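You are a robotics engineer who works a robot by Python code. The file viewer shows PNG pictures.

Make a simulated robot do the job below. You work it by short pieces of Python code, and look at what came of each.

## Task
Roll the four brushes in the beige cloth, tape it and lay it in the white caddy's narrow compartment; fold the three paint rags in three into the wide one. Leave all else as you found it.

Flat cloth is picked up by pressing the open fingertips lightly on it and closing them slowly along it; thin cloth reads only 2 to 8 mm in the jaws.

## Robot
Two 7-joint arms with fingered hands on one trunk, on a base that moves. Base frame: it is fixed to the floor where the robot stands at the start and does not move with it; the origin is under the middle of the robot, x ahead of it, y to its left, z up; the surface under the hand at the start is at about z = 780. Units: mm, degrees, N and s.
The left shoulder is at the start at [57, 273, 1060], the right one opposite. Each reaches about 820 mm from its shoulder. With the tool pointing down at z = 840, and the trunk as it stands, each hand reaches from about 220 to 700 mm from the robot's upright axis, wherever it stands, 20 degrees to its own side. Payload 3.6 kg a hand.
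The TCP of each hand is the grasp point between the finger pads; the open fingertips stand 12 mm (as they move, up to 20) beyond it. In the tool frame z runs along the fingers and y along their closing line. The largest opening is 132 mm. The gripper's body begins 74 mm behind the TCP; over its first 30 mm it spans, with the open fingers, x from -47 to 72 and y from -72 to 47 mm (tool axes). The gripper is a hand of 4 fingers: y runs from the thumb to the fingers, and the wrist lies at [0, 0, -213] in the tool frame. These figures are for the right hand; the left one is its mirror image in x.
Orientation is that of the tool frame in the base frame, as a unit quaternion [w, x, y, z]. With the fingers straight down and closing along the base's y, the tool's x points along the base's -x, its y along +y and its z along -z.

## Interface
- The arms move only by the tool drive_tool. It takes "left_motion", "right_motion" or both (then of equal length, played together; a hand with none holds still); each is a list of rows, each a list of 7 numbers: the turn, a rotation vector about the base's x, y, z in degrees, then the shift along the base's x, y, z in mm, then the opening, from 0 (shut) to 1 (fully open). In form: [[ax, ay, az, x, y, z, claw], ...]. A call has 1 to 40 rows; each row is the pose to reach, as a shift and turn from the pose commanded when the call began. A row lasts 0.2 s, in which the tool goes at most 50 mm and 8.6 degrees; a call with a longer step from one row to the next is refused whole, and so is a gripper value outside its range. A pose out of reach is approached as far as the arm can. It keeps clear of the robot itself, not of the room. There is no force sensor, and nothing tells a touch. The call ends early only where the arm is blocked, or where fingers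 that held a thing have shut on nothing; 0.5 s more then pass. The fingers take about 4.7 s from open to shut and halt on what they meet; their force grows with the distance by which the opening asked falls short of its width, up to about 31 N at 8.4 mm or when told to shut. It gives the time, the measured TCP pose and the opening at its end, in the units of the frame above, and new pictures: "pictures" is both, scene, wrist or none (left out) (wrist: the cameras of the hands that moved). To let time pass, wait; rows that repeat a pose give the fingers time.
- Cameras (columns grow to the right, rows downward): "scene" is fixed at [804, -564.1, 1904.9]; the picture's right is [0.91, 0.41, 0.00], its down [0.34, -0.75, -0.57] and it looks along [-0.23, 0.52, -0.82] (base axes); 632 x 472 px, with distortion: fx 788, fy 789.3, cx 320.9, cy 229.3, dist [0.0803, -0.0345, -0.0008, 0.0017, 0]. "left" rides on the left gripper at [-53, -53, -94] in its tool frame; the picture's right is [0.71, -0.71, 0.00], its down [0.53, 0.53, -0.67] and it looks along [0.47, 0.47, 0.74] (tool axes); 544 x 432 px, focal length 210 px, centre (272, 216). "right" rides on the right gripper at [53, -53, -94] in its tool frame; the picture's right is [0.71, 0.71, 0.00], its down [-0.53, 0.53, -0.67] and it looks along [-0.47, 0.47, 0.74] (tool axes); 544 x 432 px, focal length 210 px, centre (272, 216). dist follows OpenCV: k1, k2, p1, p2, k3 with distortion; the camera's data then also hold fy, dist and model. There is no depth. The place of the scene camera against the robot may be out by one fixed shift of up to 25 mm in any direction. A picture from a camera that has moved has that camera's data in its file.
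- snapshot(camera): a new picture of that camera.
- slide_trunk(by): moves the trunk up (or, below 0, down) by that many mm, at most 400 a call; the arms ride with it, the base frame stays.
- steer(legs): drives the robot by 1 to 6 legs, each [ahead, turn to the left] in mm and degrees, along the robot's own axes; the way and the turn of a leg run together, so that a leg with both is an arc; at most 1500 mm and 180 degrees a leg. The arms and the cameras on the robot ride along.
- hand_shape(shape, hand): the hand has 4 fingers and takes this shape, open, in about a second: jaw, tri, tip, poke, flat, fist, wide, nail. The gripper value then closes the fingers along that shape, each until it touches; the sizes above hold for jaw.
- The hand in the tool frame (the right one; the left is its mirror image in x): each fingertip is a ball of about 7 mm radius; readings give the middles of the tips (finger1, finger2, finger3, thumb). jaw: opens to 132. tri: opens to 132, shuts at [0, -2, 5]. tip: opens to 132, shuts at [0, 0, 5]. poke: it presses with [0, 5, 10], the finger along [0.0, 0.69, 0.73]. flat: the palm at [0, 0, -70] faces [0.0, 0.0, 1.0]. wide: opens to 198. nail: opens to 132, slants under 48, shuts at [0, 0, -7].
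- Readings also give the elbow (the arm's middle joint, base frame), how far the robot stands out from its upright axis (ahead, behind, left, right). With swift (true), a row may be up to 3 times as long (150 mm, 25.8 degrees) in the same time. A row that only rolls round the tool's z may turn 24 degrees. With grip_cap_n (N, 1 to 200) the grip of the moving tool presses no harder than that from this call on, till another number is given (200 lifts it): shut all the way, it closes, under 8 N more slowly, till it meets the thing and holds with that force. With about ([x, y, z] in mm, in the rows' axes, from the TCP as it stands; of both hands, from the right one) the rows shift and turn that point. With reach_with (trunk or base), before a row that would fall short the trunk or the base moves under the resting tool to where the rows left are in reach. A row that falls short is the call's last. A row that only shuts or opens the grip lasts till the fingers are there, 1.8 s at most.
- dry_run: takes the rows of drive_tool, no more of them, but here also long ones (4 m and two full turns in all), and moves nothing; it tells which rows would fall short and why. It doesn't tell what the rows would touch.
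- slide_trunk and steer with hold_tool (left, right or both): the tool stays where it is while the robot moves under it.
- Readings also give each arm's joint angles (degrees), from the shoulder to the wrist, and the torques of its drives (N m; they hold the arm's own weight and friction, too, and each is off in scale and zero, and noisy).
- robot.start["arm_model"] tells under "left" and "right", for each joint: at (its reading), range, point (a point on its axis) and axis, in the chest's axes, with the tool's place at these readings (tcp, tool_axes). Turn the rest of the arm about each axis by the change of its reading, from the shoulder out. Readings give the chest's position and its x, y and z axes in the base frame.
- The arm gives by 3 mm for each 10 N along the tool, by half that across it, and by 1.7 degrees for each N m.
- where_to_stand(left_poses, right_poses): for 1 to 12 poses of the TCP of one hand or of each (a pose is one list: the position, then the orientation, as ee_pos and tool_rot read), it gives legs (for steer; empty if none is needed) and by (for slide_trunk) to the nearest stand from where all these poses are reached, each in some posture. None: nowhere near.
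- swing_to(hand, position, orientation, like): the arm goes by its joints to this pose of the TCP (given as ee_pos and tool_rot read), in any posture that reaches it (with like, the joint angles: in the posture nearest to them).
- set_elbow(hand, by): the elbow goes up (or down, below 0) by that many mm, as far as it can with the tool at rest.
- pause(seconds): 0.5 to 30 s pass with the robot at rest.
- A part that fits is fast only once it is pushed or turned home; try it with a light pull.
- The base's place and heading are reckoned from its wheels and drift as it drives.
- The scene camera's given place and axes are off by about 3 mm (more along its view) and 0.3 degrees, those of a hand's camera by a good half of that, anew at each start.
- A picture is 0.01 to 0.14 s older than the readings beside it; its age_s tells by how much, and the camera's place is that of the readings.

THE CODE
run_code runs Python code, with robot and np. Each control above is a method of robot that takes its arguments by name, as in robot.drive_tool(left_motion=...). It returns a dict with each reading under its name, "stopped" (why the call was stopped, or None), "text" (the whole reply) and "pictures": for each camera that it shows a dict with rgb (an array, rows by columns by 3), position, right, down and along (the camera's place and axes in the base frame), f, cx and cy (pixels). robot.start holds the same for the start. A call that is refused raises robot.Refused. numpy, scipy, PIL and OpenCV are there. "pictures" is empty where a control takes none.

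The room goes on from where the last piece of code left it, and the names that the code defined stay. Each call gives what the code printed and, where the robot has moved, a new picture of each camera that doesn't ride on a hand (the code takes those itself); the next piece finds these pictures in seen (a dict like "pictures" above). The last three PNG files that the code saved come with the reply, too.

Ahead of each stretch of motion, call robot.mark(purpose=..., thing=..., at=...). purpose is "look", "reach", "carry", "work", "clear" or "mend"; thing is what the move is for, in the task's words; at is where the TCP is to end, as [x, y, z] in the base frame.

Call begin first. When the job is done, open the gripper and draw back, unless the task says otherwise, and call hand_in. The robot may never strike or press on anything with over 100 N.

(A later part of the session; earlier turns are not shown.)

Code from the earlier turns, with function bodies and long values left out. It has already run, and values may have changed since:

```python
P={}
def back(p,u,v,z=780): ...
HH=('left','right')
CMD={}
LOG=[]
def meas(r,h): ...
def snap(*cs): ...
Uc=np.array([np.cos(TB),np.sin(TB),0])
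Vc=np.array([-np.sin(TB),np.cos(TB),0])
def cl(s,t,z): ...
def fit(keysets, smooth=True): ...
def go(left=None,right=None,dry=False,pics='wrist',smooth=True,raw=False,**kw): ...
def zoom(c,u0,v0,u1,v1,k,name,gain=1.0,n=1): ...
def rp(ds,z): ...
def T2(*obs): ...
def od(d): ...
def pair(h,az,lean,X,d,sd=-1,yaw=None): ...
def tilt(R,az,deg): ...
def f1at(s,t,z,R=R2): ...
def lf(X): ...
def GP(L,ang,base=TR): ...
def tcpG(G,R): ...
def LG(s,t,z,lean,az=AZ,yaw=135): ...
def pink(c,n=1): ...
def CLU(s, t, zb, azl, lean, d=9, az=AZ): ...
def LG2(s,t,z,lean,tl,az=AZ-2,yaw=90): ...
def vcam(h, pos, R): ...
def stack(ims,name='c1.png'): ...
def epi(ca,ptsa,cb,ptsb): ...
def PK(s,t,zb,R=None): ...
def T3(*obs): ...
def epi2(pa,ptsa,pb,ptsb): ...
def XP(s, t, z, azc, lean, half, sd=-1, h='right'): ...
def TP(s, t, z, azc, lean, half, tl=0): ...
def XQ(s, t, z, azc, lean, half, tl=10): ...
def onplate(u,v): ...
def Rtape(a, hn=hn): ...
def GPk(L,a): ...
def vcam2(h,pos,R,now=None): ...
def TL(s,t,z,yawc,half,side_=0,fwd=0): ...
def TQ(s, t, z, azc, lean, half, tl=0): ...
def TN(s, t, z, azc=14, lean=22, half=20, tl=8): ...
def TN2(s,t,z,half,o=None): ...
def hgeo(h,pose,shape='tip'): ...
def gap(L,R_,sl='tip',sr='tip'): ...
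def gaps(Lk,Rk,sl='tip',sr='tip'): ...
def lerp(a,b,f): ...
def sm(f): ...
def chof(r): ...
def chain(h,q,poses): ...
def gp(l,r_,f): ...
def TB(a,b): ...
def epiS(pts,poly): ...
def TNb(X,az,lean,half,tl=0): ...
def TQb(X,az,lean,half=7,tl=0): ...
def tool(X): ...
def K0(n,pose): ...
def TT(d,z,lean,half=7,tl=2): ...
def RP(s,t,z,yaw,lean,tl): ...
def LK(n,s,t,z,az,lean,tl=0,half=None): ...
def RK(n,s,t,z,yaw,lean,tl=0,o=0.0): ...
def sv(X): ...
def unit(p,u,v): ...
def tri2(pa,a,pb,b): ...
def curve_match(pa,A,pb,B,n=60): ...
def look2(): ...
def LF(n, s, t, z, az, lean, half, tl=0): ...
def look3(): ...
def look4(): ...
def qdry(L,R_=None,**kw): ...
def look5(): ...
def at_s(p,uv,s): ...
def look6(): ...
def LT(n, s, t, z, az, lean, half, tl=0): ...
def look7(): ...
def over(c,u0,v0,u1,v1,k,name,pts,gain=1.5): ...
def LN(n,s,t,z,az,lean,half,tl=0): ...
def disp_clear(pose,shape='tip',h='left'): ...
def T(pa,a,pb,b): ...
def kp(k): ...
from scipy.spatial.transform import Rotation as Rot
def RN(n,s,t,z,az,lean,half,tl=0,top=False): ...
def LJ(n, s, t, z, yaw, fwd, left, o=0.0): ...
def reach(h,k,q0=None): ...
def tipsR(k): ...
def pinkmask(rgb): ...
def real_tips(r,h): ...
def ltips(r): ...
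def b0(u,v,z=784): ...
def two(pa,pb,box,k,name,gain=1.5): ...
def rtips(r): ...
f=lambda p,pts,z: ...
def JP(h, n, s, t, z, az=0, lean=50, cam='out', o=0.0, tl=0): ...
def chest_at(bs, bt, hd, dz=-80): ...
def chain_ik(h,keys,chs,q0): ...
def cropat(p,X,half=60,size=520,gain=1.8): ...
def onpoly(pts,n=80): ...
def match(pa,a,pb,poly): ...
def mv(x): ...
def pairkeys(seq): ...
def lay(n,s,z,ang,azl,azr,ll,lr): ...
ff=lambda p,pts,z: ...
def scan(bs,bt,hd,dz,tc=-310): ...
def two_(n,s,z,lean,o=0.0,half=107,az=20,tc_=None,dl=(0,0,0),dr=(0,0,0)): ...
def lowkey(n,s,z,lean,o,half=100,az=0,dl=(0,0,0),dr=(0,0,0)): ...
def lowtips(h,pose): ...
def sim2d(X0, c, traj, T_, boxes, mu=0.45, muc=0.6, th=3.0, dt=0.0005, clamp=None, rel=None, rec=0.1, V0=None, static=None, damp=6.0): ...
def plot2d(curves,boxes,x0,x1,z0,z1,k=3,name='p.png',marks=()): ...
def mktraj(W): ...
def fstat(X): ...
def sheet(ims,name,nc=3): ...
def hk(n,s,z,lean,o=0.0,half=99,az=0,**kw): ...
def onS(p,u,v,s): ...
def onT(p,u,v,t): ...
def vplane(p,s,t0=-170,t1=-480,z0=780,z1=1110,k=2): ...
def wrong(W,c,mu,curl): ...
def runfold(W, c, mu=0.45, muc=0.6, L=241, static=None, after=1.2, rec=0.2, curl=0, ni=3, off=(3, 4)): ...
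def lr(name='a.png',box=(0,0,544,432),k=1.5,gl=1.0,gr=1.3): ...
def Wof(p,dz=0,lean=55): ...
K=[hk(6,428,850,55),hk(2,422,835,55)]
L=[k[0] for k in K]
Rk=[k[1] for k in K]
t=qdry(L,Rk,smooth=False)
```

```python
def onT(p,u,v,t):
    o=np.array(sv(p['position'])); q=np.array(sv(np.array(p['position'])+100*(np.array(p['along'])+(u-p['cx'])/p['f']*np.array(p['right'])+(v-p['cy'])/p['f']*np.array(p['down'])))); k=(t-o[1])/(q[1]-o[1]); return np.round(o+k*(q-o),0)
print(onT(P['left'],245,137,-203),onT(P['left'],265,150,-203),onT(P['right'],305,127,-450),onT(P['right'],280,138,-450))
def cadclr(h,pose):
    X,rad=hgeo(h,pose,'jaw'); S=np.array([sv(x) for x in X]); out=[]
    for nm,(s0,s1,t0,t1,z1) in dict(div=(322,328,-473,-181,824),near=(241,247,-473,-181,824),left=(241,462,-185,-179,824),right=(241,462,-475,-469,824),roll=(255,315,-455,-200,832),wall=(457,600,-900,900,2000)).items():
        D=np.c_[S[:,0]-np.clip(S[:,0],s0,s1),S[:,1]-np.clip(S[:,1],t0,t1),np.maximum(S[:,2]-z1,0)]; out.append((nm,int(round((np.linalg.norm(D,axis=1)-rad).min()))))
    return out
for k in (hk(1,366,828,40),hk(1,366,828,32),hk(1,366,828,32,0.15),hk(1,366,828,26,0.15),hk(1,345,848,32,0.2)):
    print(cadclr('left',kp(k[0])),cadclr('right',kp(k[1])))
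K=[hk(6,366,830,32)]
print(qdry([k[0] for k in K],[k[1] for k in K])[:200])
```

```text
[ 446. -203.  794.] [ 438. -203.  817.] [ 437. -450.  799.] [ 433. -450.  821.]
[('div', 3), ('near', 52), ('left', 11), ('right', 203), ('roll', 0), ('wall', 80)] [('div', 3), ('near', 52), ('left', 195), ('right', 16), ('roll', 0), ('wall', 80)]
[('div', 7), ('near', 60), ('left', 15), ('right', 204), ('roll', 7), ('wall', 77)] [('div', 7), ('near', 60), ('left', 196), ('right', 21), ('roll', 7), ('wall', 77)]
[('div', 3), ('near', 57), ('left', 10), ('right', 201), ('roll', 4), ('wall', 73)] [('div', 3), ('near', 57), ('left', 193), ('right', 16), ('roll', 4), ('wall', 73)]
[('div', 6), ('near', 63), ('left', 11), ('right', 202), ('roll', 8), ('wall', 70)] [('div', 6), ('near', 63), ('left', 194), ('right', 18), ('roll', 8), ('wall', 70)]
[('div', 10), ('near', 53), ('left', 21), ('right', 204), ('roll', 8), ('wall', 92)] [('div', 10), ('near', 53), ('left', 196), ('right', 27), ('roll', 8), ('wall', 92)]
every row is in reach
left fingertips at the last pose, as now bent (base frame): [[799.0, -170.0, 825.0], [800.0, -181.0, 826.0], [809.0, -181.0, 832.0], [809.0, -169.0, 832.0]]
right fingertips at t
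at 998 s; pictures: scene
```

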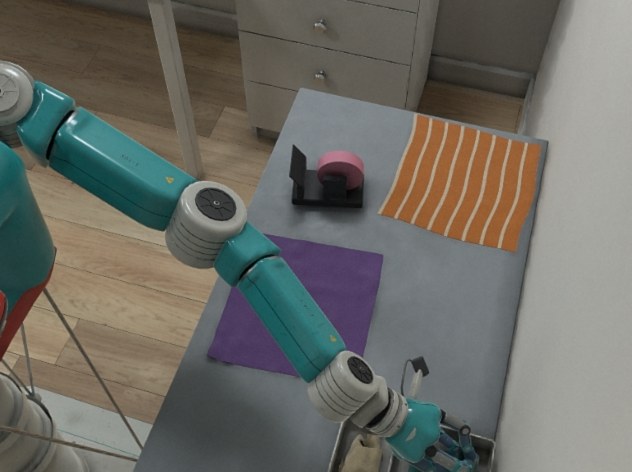

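```python
K=[hk(3,396,833,42),hk(3,368,830,32)]
L=[k[0] for k in K]; Rk=[k[1] for k in K]
t=qdry(L,Rk); assert t.startswith('every'),t
robot.mark(purpose='work',thing='green paint rag',at=list(map(float,L[-1][1])))
r=go(L,Rk)
snap(); lr()
```

```text
t 999.5 stopped None
left pos [ 803.2 -175.6  831.8] d [ 0.5  0.4 -2.4] rot err [-0.3  0.6 -0.2] w 7.0 q [ 77.  12. -51.  38.  42. -64. -94.] tq [17.02, 3.15, 2.92, 2.0, -0.11, 0.19, 0.16]
   tips [[-7.7, 0.2, 5.6], [0.3, 7.3, 4.5], [8.2, -0.1, 4.8], [-0.1, -9.4, 5.6]]
right pos [ 824.8 -371.9  832.3] d [ 0.1  0.9 -1.9] rot err [-0.   0.4  0.3] w 7.8 q [  76.   10.  -45.   34.   39.  -64. -100.] tq [19.54, 5.63, 1.35, 2.87, -0.23, 0.15, 0.07]
   tips [[7.3, 0.6, 3.9], [0.5, 8.0, 3.0], [-6.1, 0.1, 2.9], [-0.5, -10.0, 4.8]]
at 1000 s; pictures: scene, a.png
```

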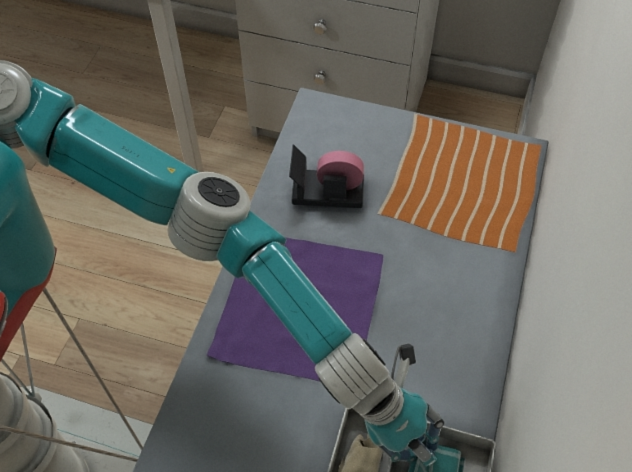

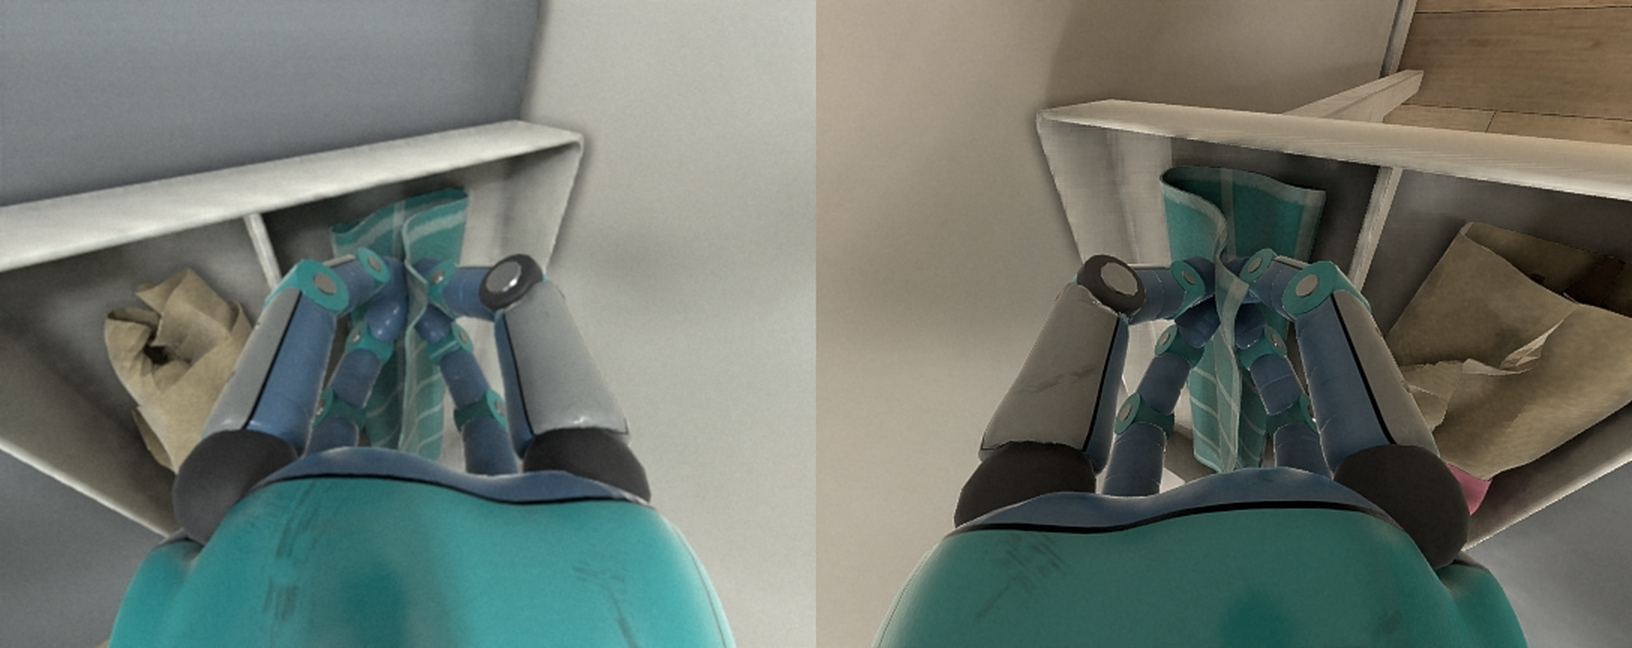

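```python
sheet([zoom('left',200,100,340,220,6,None,1.2),zoom('right',210,90,360,210,6,None,1.5)],'a.png',2)
for nm,pts,t in (('left',[(221,151),(309,125),(311,131),(275,141),(270,165)],-203),('right',[(339,129),(231,117),(237,112),(268,140),(272,165)],-453)):
    print([onT(P[nm],u,v,t).tolist() for u,v in pts])
```

```text
[[353.0, -203.0, 796.0], [425.0, -203.0, 789.0], [419.0, -203.0, 799.0], [388.0, -203.0, 800.0], [369.0, -203.0, 825.0]]
[[349.0, -453.0, 790.0], [413.0, -453.0, 806.0], [416.0, -453.0, 796.0], [374.0, -453.0, 824.0], [359.0, -453.0, 845.0]]
at 1000 s; pictures: a.png
```

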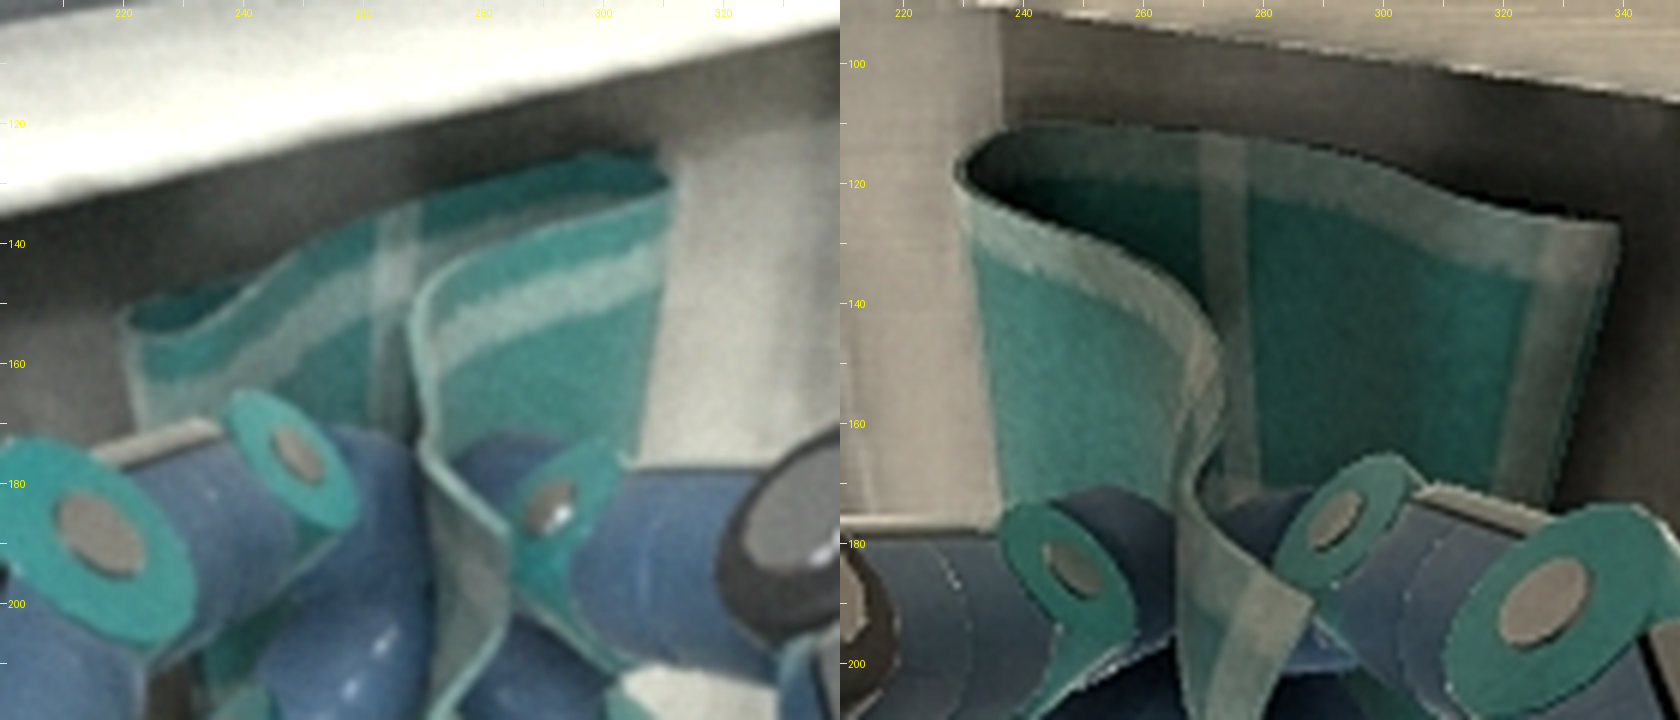

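```python
K=[hk(4,371,832,32,0.16),hk(3,352,850,30,0.22),hk(3,325,895,32,0.22)]
L=[k[0] for k in K]; Rk=[k[1] for k in K]
S=fit({'left':L,'right':Rk}); print(np.min([[x[1] for x in cadclr(h,p)] for h in HH for p in S[h]],0))
t=qdry(L,Rk); assert t.startswith('every'),t
robot.mark(purpose='clear',thing='green paint rag',at=list(map(float,L[-1][1])))
r=go(L,Rk)
snap(); lr()
```

```text
[ 9 60 12 18 10 68]
t 1002.8 stopped None
left pos [ 759.9 -180.4  897.5] d [-0.   0.4 -1.7] rot err [-0.5  0.4 -0.2] w 29.6 q [ 74.  22. -49.  65.  42. -81. -84.] tq [16.83, 3.14, 4.41, 1.89, -0.13, 0.23, 0.06]
   tips [[-20.7, 0.6, 4.5], [-0.3, 21.3, 5.0], [22.2, 1.1, 4.9], [-0.4, -21.0, 4.9]]
right pos [ 782.3 -377.9  897.2] d [ 0.3 -0.3 -2. ] rot err [-0.1  0.3  0.2] w 29.2 q [ 73.  19. -44.  63.  38. -81. -90.] tq [20.19, 3.91, 3.18, 2.73, -0.13, 0.25, -0.01]
   tips [[20.8, -0.2, 5.2], [-0.2, 20.8, 4.5], [-20.7, 0.1, 6.4], [0.0, -21.3, 5.3]]
at 1003 s; pictures: scene, a.png
```

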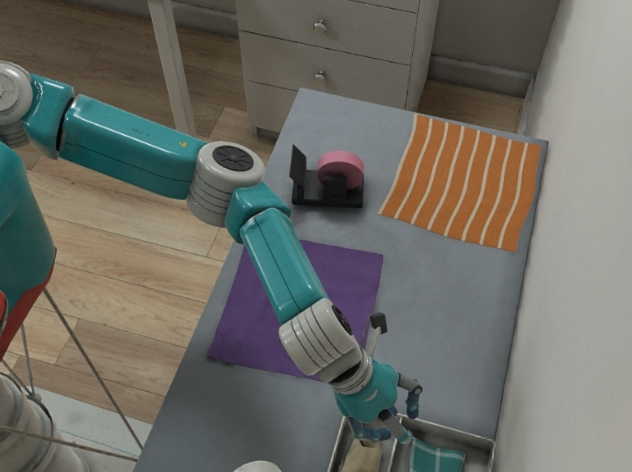

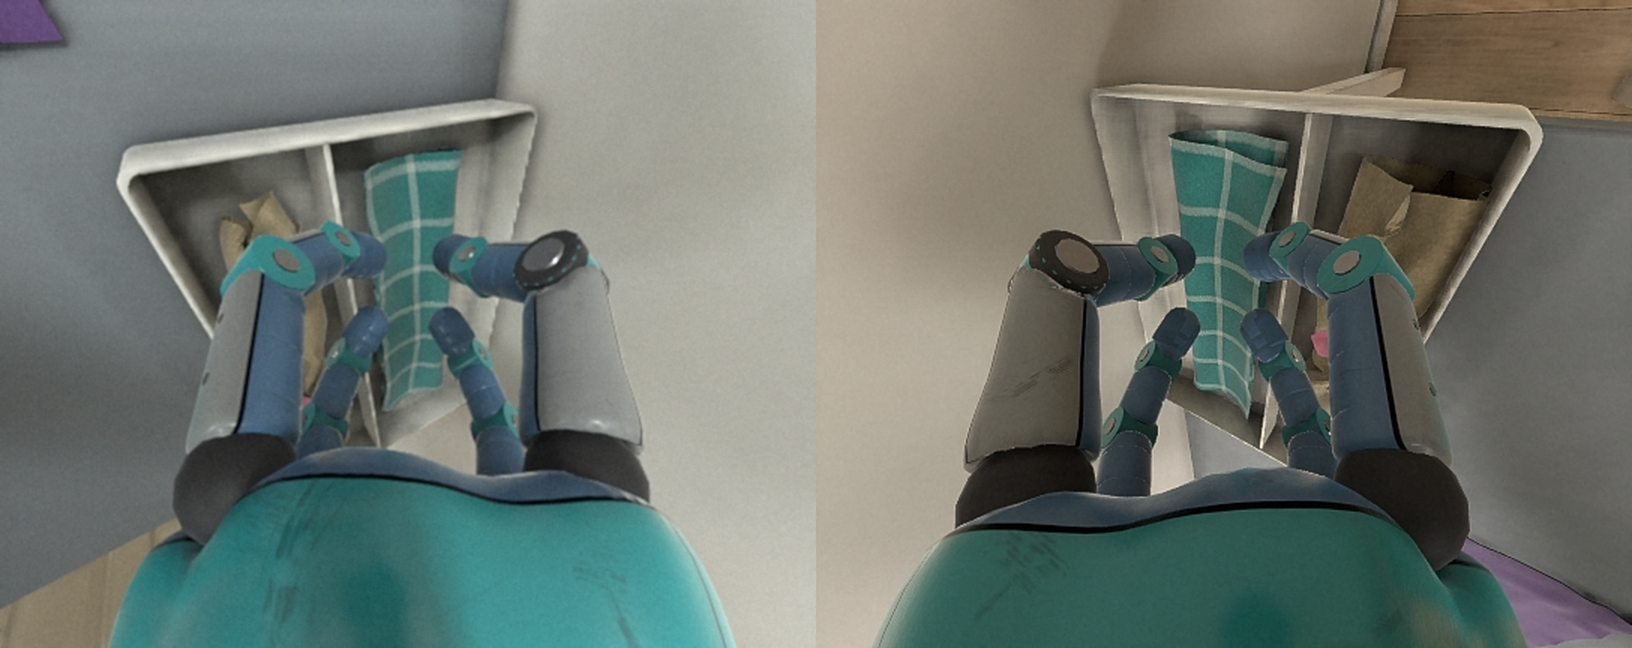

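```python
sheet([zoom('left',220,80,340,290,5,None,1.1,4),zoom('right',220,80,340,290,5,None,1.3,4)],'a.png',2)
zoom('scene',330,390,510,472,6,'b.png',1.0,4)
```

```text
at 1003 s; pictures: a.png, b.png
```

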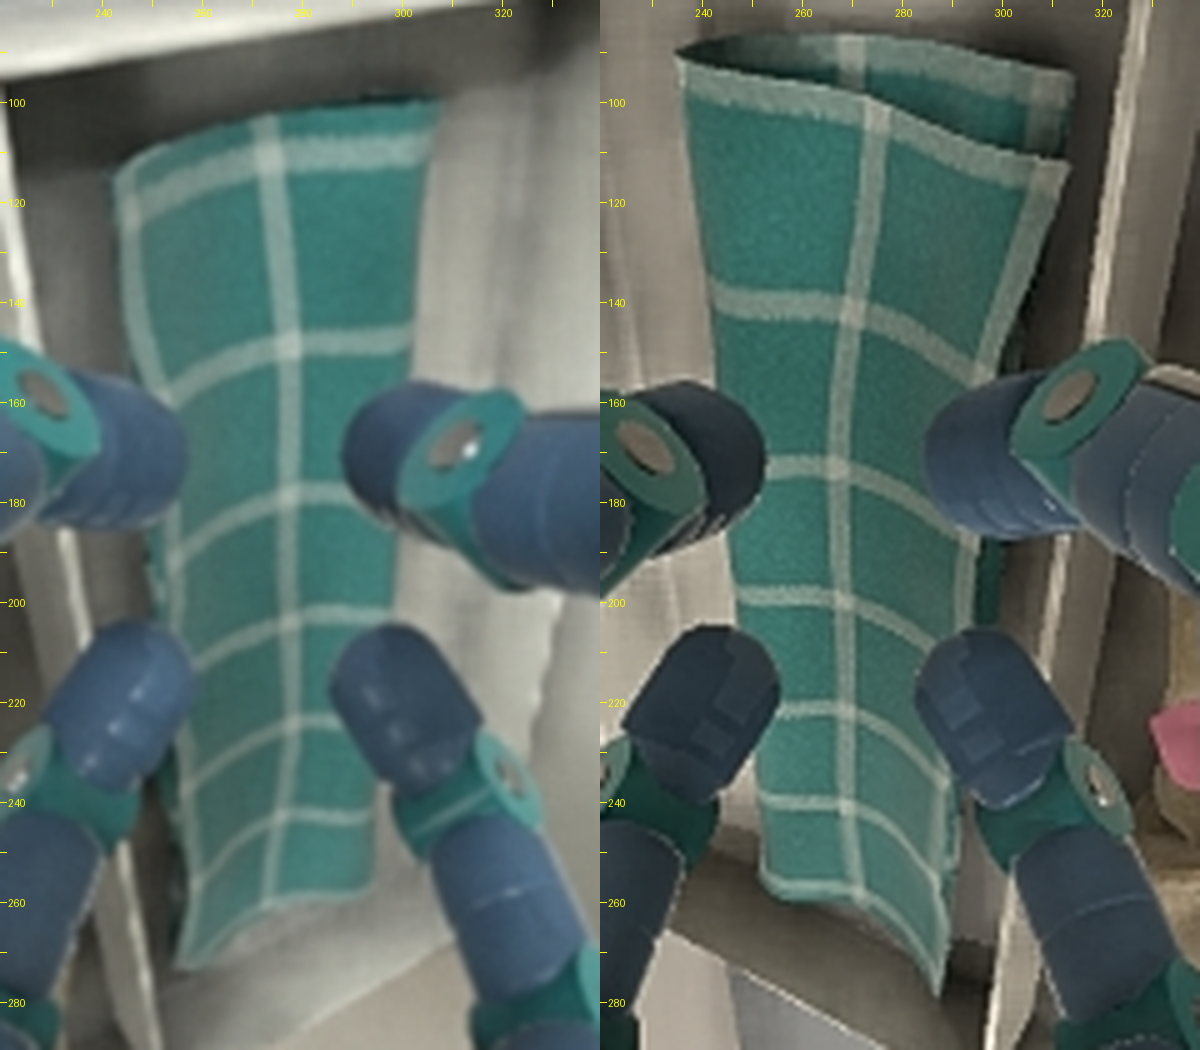

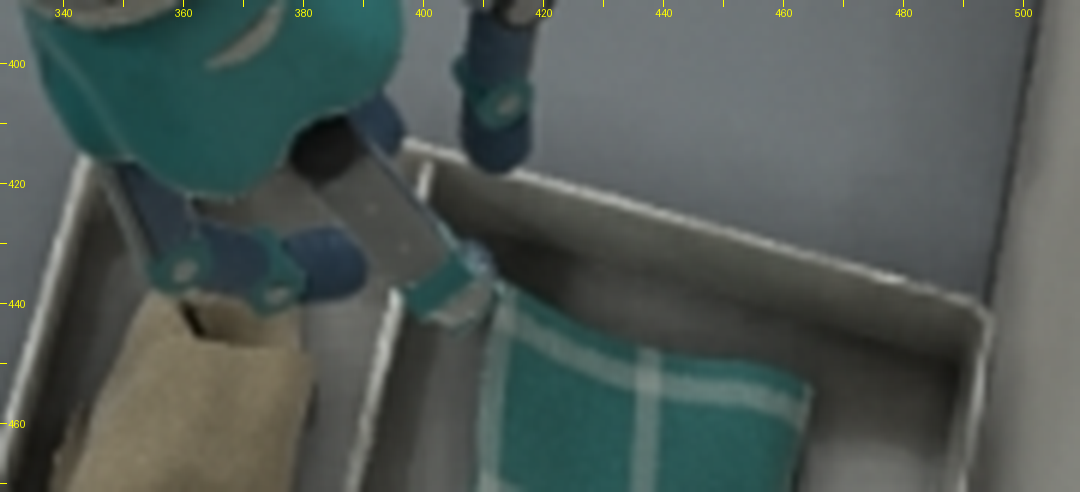

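```python
Lm=[(273,110),(277,149),(277,178),(277,203),(278,223),(276,242.5),(273,260)]
Rm=[(270,256),(269,240.5),(269,221),(268,199.5),(267,173),(270,142),(274,102)]
print('mid',[T(P['left'],a,P['right'],b)[0].tolist() for a,b in zip(Lm,Rm)])
Le=[(246,121),(252,158),(254,191),(257,213),(257,238),(258,257),(256.5,271)]
Re=[(287,273),(286,255),(288,238),(291,213),(293,188),(296,156),(309,116)]
print('end',[T(P['left'],a,P['right'],b)[0].tolist() for a,b in zip(Le,Re)])
Lf=[(305,109),(302,147),(298,203),(294,243),(293,257)]
Rf=[(252,254),(252,240),(247,199),(242,139),(236,95)]
print('far',[T(P['left'],a,P['right'],b)[0].tolist() for a,b in zip(Lf,Rf)])
print(ff(P['right'],[(314,95),(299,203)],792))
```

```text
mid [[389.6, -208.5, 793.3], [392.2, -247.7, 794.7], [394.2, -286.5, 791.9], [394.9, -325.7, 792.3], [397.0, -364.7, 791.9], [392.3, -404.4, 793.5], [386.0, -444.0, 795.6]]
end [[351.4, -208.0, 807.9], [357.2, -245.2, 803.5], [356.1, -284.1, 804.3], [359.4, -323.0, 798.2], [356.3, -364.1, 802.3], [354.7, -403.1, 804.7], [349.3, -439.7, 802.2]]
far [[418.0, -208.7, 805.9], [416.3, -246.4, 807.0], [419.1, -326.0, 806.5], [418.0, -406.9, 807.6], [420.8, -447.6, 806.2]]
[(348, -454), (350, -338)]
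at 1003 s; pictures: none, as the robot has not moved
```

```python
Cp=np.array([sv(back(P['scene'],u,v,784.5))[:2] for u,v in [(250,231.7),(383,254.3),(355.3,388.3),(207.7,355)]]); print(Cp.round(1))
print('Lcam far right corner',ff(P['left'],[(43,28)],784.5))
cen=Cp.mean(0); print(cen, [round(np.linalg.norm(Cp[i]-Cp[(i+1)%4]),1) for i in range(4)])
print([round(np.degrees(np.arctan2(*(Cp[(i+1)%4]-Cp[i])[::-1])),1) for i in range(4)])
# table edge in the scene picture
print(ff(P['scene'],[(250,200),(215,290),(179,369),(140,460)],782.5))
CMD['left'][0]=CMD['left'][0]-np.array([0,0,1.2]); CMD['right'][0]=CMD['right'][0]-np.array([0,0,1.9])
```

```text
[[  -3.2   75.7]
 [ 228.3   99.1]
 [ 249.1 -147.3]
 [  14.5 -162.5]]
Lcam far right corner [(249, -149)]
[122.175 -33.75 ] [np.float64(232.7), np.float64(247.3), np.float64(235.1), np.float64(238.9)]
[np.float64(5.8), np.float64(-85.2), np.float64(-176.3), np.float64(94.2)]
[(-27, 141), (-19, -50), (-19, -196), (-17, -342)]
at 1003 s; pictures: none, as the robot has not moved
```

```python
def PR(n,s,t,z,tl=0,o=0.75): return JP('left',n,s,t,z,0,0,'out',o,tl)
L1=[JP('left',5,215,-135,880,0,16,'out',0.45),PR(6,112,-53,818,-4.4,0.72),PR(2,107,-49,797,-4.4)]
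R1=[JP('right',5,190,-424,900,0,38,'out',0.35),JP('right',6,10,-424,870,0,45,'out',0.48),JP('right',2,-20,-423,845,0,48,'out',0.48)]
D1=[PR(2,107,-49,789.5,-4.4),PR(3,85,-70,789.5,-2),PR(6,72,-200,789.5,0),PR(6,66,-318,789.5,0),PR(3,54,-337,789.5,0)]
print(qdry(L1,R1)[:400]); print(qdry(L1+D1,None)[:400])
ch=chof(r); print(chain_ik('left',L1+D1,[ch]*8,r['left_joint angles']))
print(gap(kp(D1[-1]),kp(R1[-1]),'jaw','jaw'),[disp_clear(kp(k),'jaw') for k in L1])
for dz in (0,):
    K=[lowkey(8,-60,756,55,0.48),lowkey(4,-37,753,55,0.48),lowkey(4,-33,786,55,0.0)]
    print(qdry(None,R1+[k[1] for k in K])[:300])
```

```text
every row is in reach
left fingertips at the last pose, as now bent (base frame): [[510.0, -19.0, 796.0], [515.0, -48.0, 797.0], [545.0, -43.0, 796.0], [539.0, -13.0, 796.0]]
right fingertips at the last pose, as now bent (base frame): [[433.0, -432.0, 834.0], [430.0, -403.0, 834.0], [450.0, -400.0, 856.0], [453.0, -430.0, 856.0]]
every row is in reach
left fingertips at the last pose, as now bent (base frame): [[490.0, -309.0, 789.0], [493.0, -339.0, 789.0], [524.0, -336.0, 789.0], [520.0, -306.0, 789.0]]
[(0.0, [63, 37, -43, 91, 56, -99, -81], 16, [-20, 81, 1010]), (0.0, [48, 48, -38, 104, 67, -104, -78], 10, [-81, 154, 975]), (0.0, [45, 49, -39, 104, 65, -102, -79], 12, [-90, 158, 967]), (0.1, [45, 48, -40, 103, 64, -101, -79], 13, [-91, 157, 964]), (0.0, [44, 47, -41, 109, 64, -103, -76], 12, [-92, 153, 957]), (0.0, [52, 29, -49, 104, 59, -106, -65], 8, [-46, 56, 940]), (0.0, [61, 11, -54, 88, 55, -105, -59], 9, [-27, -50, 948]), (0.0, [61, 8, -55, 87, 55, -105, -57], 9, [-29, -66, 947])]
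(7.4, array([  14., -377.,  854.]), array([  -2., -396.,  866.])) [(np.float64(216.0), np.float64(82.3)), (np.float64(117.3), np.float64(27.5)), (np.float64(108.2), np.float64(6.5))]
right hand would fall short: row 16, 17, 18, 19, 20, 21, 22, 23, 24, 25, 26, 27, 28, 29 (row 16: the arm would meet the robot's body; short by 10.0 mm and 1.0 degrees; the last pose is in reach with the trunk moved by 50.0 mm; with reach_with the robot looks for a place from which the rows are in re
at 1003 s; pictures: scene
```

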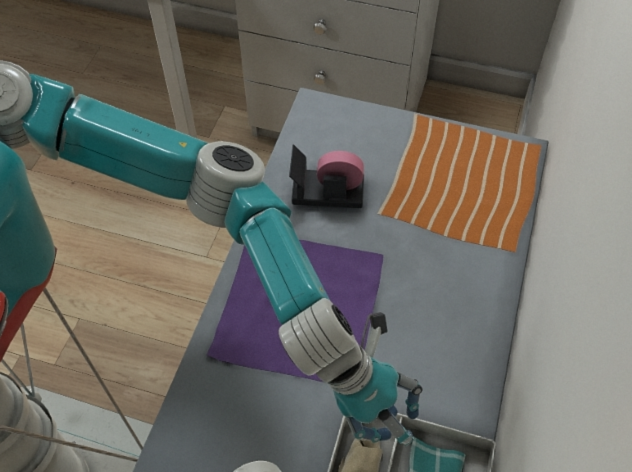

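```python
robot.mark(purpose='reach',thing='purple paint rag',at=list(map(float,L1[-1][1])))
p_before={h:meas(r,h)[0] for h in HH}
r=robot.slide_trunk(by=60,hold_tool='both'); LOG.append(r); print(r['stopped'],r['trunk travel left (down, up)'],[np.round(meas(r,h)[0]-p_before[h],1) for h in HH])
R1=[JP('right',5,190,-435,900,0,38,'out',0.35),JP('right',6,20,-465,860,0,46,'out',0.48),JP('right',2,-10,-468,840,0,48,'out',0.48)]
t=qdry(L1,R1); print(t[:60]); assert t.startswith('every')
print(gap(kp(D1[-1]),kp(R1[-1]),'jaw','jaw'))
r=go(L1,R1)
print([np.round(sv(x),1).tolist() for x in ltips(r)])
snap(); lr()
```

```text
None [-436.0, 239.0] [array([ 0.6,  0. , -0.7]), array([-0.1,  0.7,  0.1])]
every row is in reach
left fingertips at the last pose, as n
(41.6, array([  11., -380.,  846.]), array([   2., -438.,  870.]))
t 1007.4 stopped None
left pos [526.7 -30.3 802. ] d [0.3 0.6 0. ] rot err [-0.3 -0.  -0.1] w 97.5 q [ 42.  47. -46.  98.  62. -93. -81.] tq [11.4, 4.91, 4.51, 2.58, 0.05, -0.03, 0.18]
   tips [[-56.1, 0.0, 6.1], [-0.3, 56.0, 5.8], [56.0, 0.4, 4.9], [-0.3, -55.9, 5.6]]
right pos [ 452.7 -460.3  844.6] d [-0.5  0.5  1.3] rot err [0.1 0.2 0.3] w 62.8 q [  29.   38.  -73.  140.  -11. -102.  -54.] tq [7.83, 2.75, 1.93, 3.85, -0.31, -0.01, 0.05]
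   tips [[37.3, 0.0, 5.9], [0.2, 38.0, 5.1], [-37.7, -0.4, 6.2], [0.7, -37.8, 4.1]]
[[64.8, -11.8, 795.7], [70.6, -90.7, 796.4], [149.6, -85.2, 797.3], [143.6, -5.9, 796.2]]
at 1007 s; pictures: scene, a.png
```

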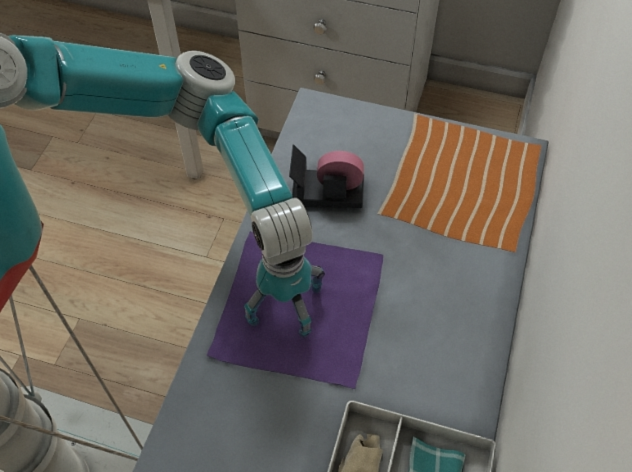

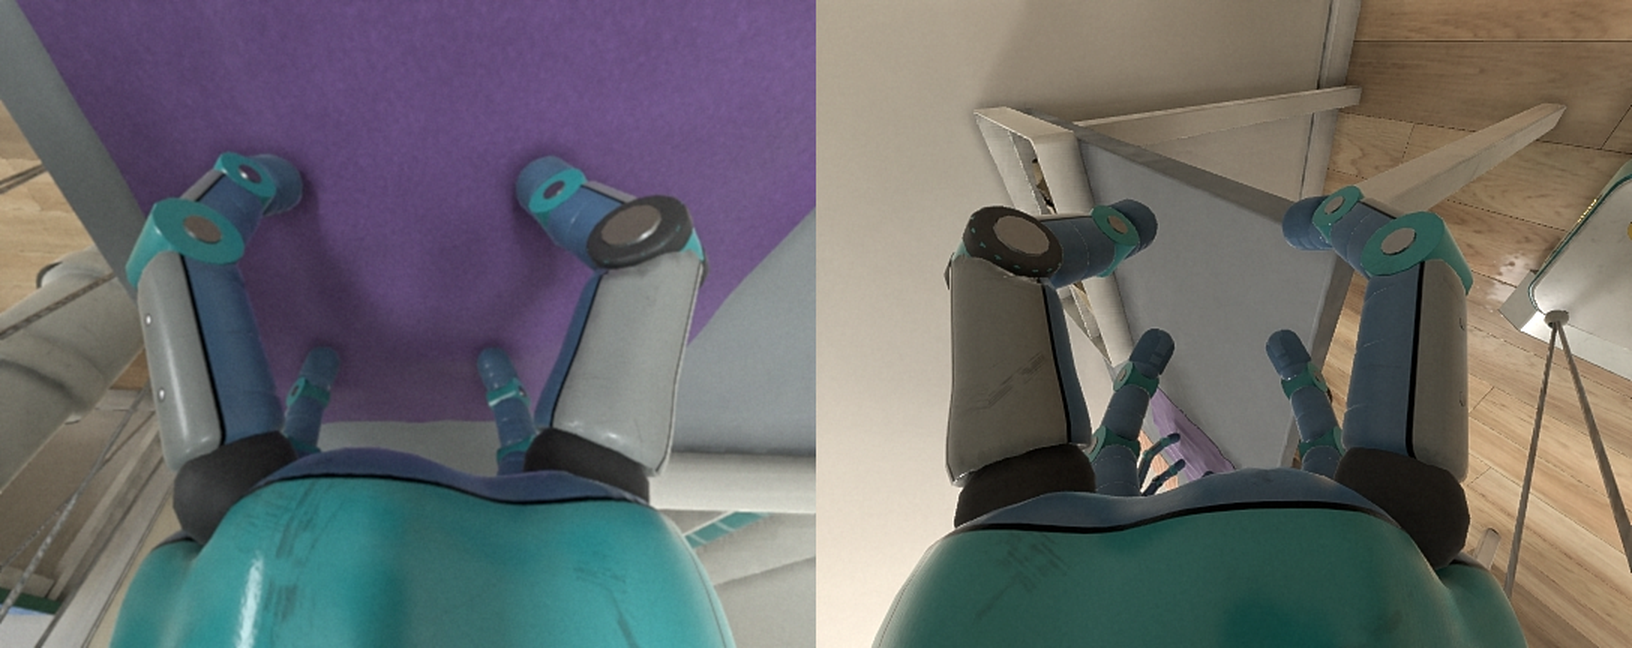

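```python
D1=[PR(2,107,-49,789.7,-4.4),PR(3,85,-70,789.7,-2),PR(6,72,-200,789.7,0)]
robot.mark(purpose='carry',thing='purple paint rag',at=list(map(float,D1[-1][1])))
S=fit({'left':D1}); print([round(p[0][2]-5,1) for p in S['left']])
r=go(D1,None)
print([np.round(sv(x),1).tolist() for x in ltips(r)])
snap(); lr()
```

```text
[np.float64(792.1), np.float64(789.7), np.float64(789.7), np.float64(789.7), np.float64(789.7), np.float64(789.7), np.float64(789.7), np.float64(789.7), np.float64(789.7), np.float64(789.7), np.float64(789.7)]
t 1010.1 stopped None
left pos [ 508.5 -184.3  795.8] d [0.  0.6 1.1] rot err [-0.5 -0.2  0.2] w 99.8 q [ 48.  29. -55.  98.  55. -97. -67.] tq [10.93, 1.94, 3.31, 2.23, 0.15, -0.1, 0.08]
   tips [[-56.1, 0.0, 6.1], [-0.3, 56.0, 5.8], [56.0, 0.4, 4.9], [-0.3, -55.9, 5.6]]
[[32.3, -159.9, 789.2], [32.4, -239.0, 790.3], [111.6, -239.2, 791.4], [111.3, -159.6, 789.9]]
at 1010 s; pictures: scene, a.png
```

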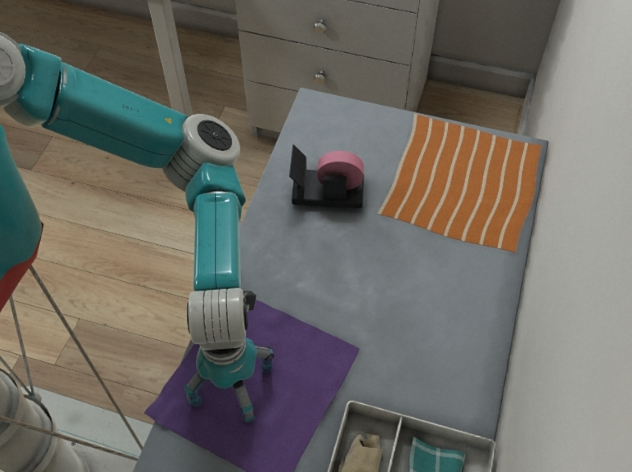

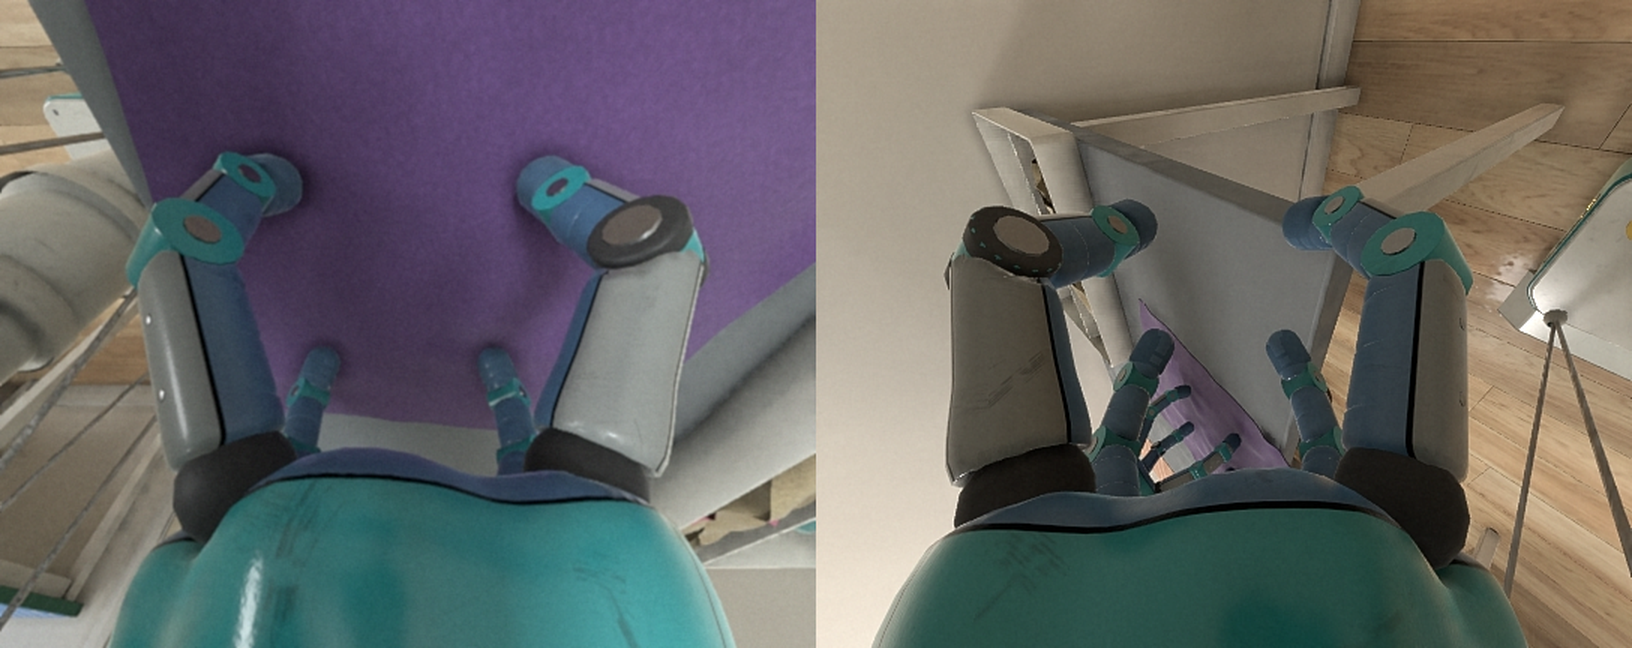

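```python
zoom('scene',130,280,380,472,5,'a.png',1.2,4)
f2=lambda pts,z=784.5,c='scene':np.array([sv(back(P[c],u,v,z))[:2] for u,v in pts])
A=f2([(358.7,348.5),(258,301),(295,470),(145,413),(190,343),(240,470)]); print(A.round(1))
ang=lambda a,b:round(np.degrees(np.arctan2(*(b-a)[::-1])),1)
print(ang(A[1],A[0]),ang(A[0],A[2])+90,ang(A[4],A[3])+90,ang(A[3],A[5]))
```

```text
[[ 236.3  -82.1]
 [  56.6  -49. ]
 [ 200.5 -291.5]
 [ -38.9 -277. ]
 [ -19.8 -151.5]
 [ 125.7 -314.6]]
-10.4 -9.700000000000003 -8.700000000000003 -12.9
at 1010 s; pictures: a.png
```

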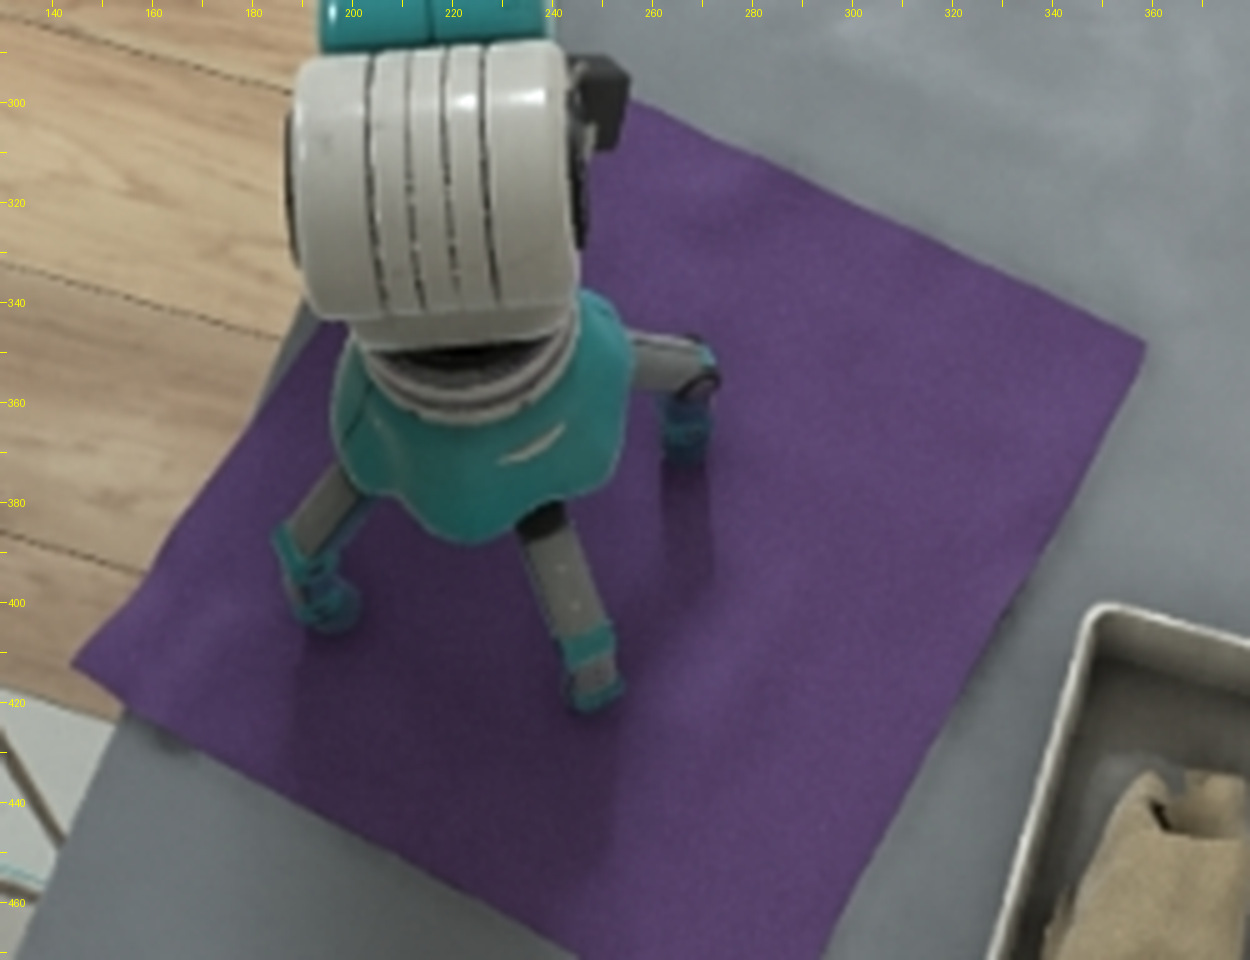

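```python
def PR(n,s,t,z,tl=0,o=0.75,tu=1.2,tv=0.6):
    k=JP('left',n,s,t,z,0,0,'out',o,tl); R_=Rot.from_rotvec(np.radians(tu*Uc+tv*Vc))*k[2]
    return (n,cl(s,t,z)-R_.apply([0,0,5]),R_,o)
D2=[PR(1,72,-201,788.6,0),PR(6,66,-310,788.6,-10)]
t=qdry(D2,None); assert t.startswith('every'),t
robot.mark(purpose='carry',thing='purple paint rag',at=list(map(float,D2[-1][1])))
r=go(D2,None)
print([np.round(sv(x),1).tolist() for x in ltips(r)])
snap(); lr(); zoom('scene',100,320,380,472,4,'b.png',1.2,4)
```

```text
t 1012.0 stopped None
left pos [ 515.3 -294.9  795.8] d [0.5 0.1 2.2] rot err [-0.5 -0.4  0.2] w 99.1 q [ 55.  10. -58.  82.  51. -99. -54.] tq [11.06, -1.38, 2.27, 1.82, 0.51, -0.12, 0.09]
   tips [[-56.1, 0.0, 6.1], [-0.2, 57.3, 5.5], [56.7, 0.0, 4.6], [-0.3, -55.9, 5.6]]
[[20.4, -278.0, 790.3], [33.7, -357.0, 789.9], [113.1, -342.4, 790.6], [98.2, -263.9, 790.6]]
at 1012 s; pictures: scene, a.png, b.png
```

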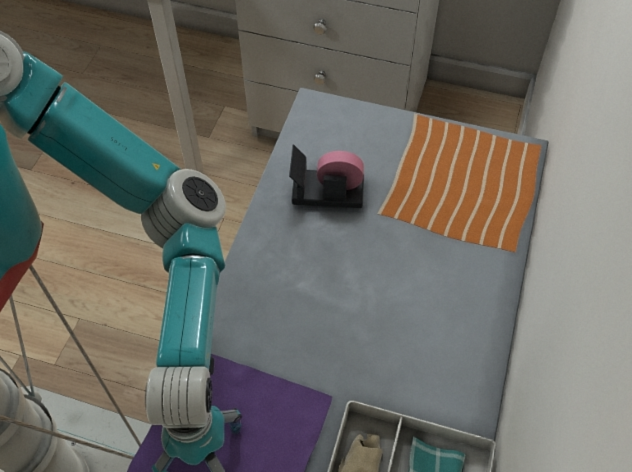

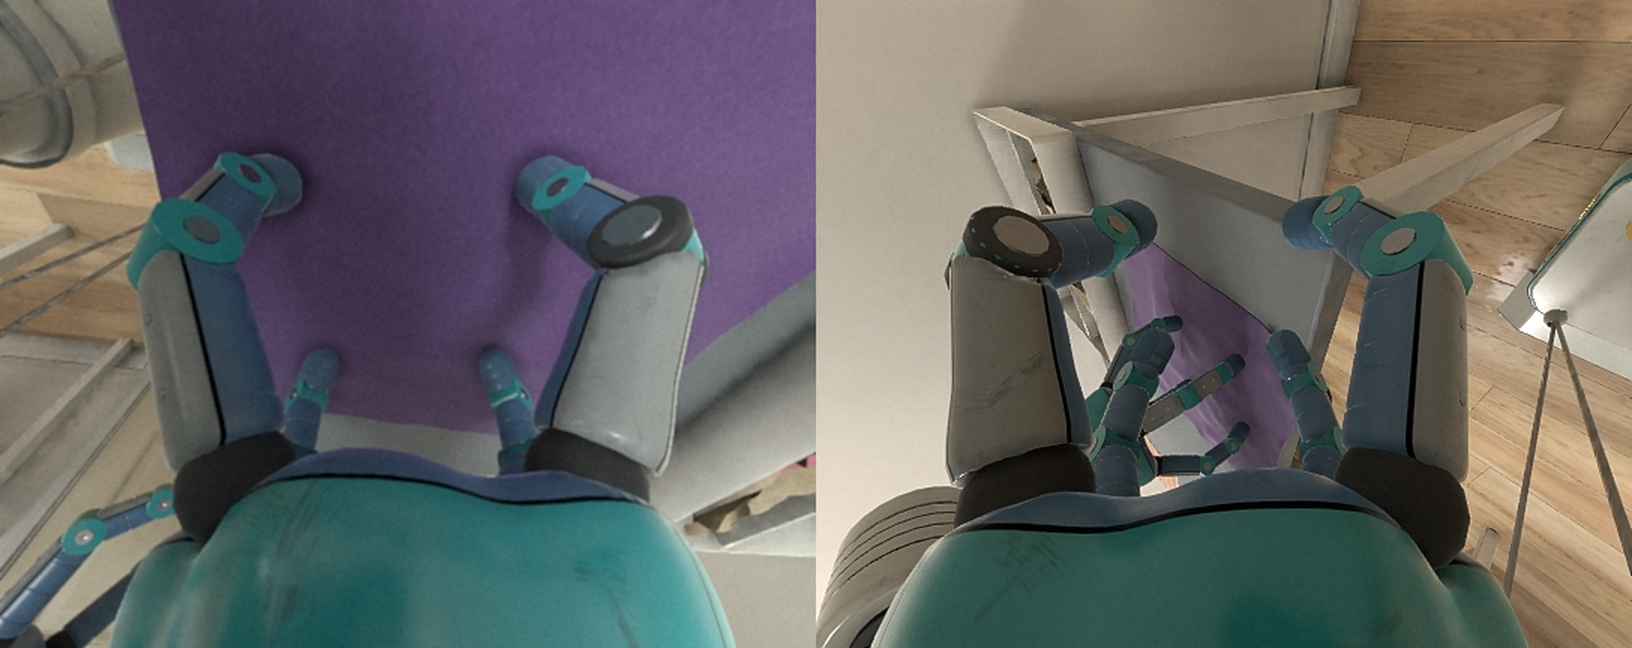

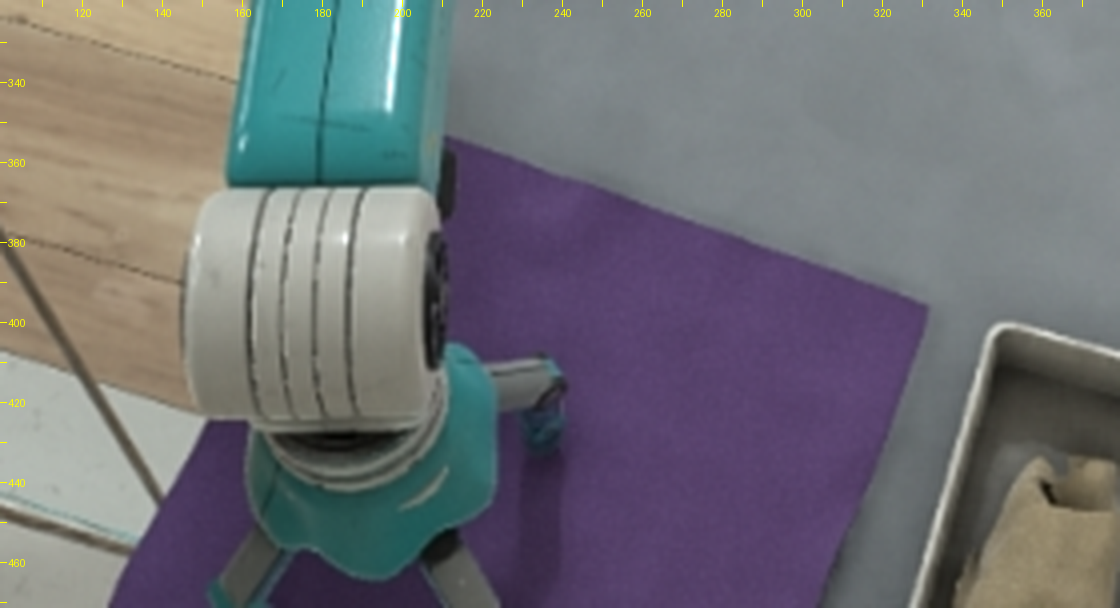

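```python
A=f2([(331.5,396),(211,353.5),(304,470),(151,425),(126.5,470)]); print(A.round(1))
print(ang(A[1],A[0]),ang(A[0],A[2])+90,ang(A[3],A[4])+90)
print('L near edge',f2([(79,0),(107,130)],784.5,'left').round(1).tolist(),'right edge',f2([(222,276),(330,288)],784.5,'left').round(1).tolist(),'far',f2([(460,238),(543,182)],784.5,'left').round(1).tolist())
print('R right edge',f2([(226,163),(304,219)],784.5,'right').round(1).tolist())
```

```text
[[ 218.2 -169.9]
 [  18.5 -158.6]
 [ 212.8 -287.7]
 [ -22.7 -291.2]
 [ -28.3 -361.5]]
-3.2 -2.5999999999999943 -4.599999999999994
L near edge [[-15.2, -240.9], [-20.4, -287.7]] right edge [[38.6, -407.5], [141.2, -409.3]] far [[210.3, -325.1], [221.7, -274.1]]
R right edge [[140.7, -408.5], [6.6, -402.2]]
at 1012 s; pictures: none, as the robot has not moved
```

```python
tc=-323
D3=[PR(2,58,-335,788.6,-12.3),PR(3,41,-350,788.6,-13.2)]
robot.mark(purpose='carry',thing='purple paint rag',at=list(map(float,D3[-1][1])))
t=qdry(D3,None); assert t.startswith('every'),t
print(gap(kp(D3[-1]),CMD['right'],'jaw','jaw'))
Lh=[PR(2,41,-348,808,-12),JP('left',4,15,-285,838,0,22,'out',0.62),JP('left',5,-32,-224,822,0,50,'out',0.48)]
Rh=[(5,)+tuple(CMD['right']),JP('right',6,-32,-422,822,0,50,'out',0.48)]
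print(qdry(D3+Lh,[(5,)+tuple(CMD['right'])]+Rh)[:300])
```

```text
(21.0, array([   9., -403.,  844.]), array([   8., -441.,  861.]))
every row is in reach
left fingertips at the last pose, as now bent (base frame): [[380.0, -183.0, 790.0], [387.0, -263.0, 791.0], [439.0, -257.0, 852.0], [430.0, -178.0, 852.0]]
right fingertips at the last pose, as now bent (base frame): [[416.0, -446.0, 801.0], [409.0, -392.0, 802.0], [444.0, -38
at 1012 s; pictures: scene
```

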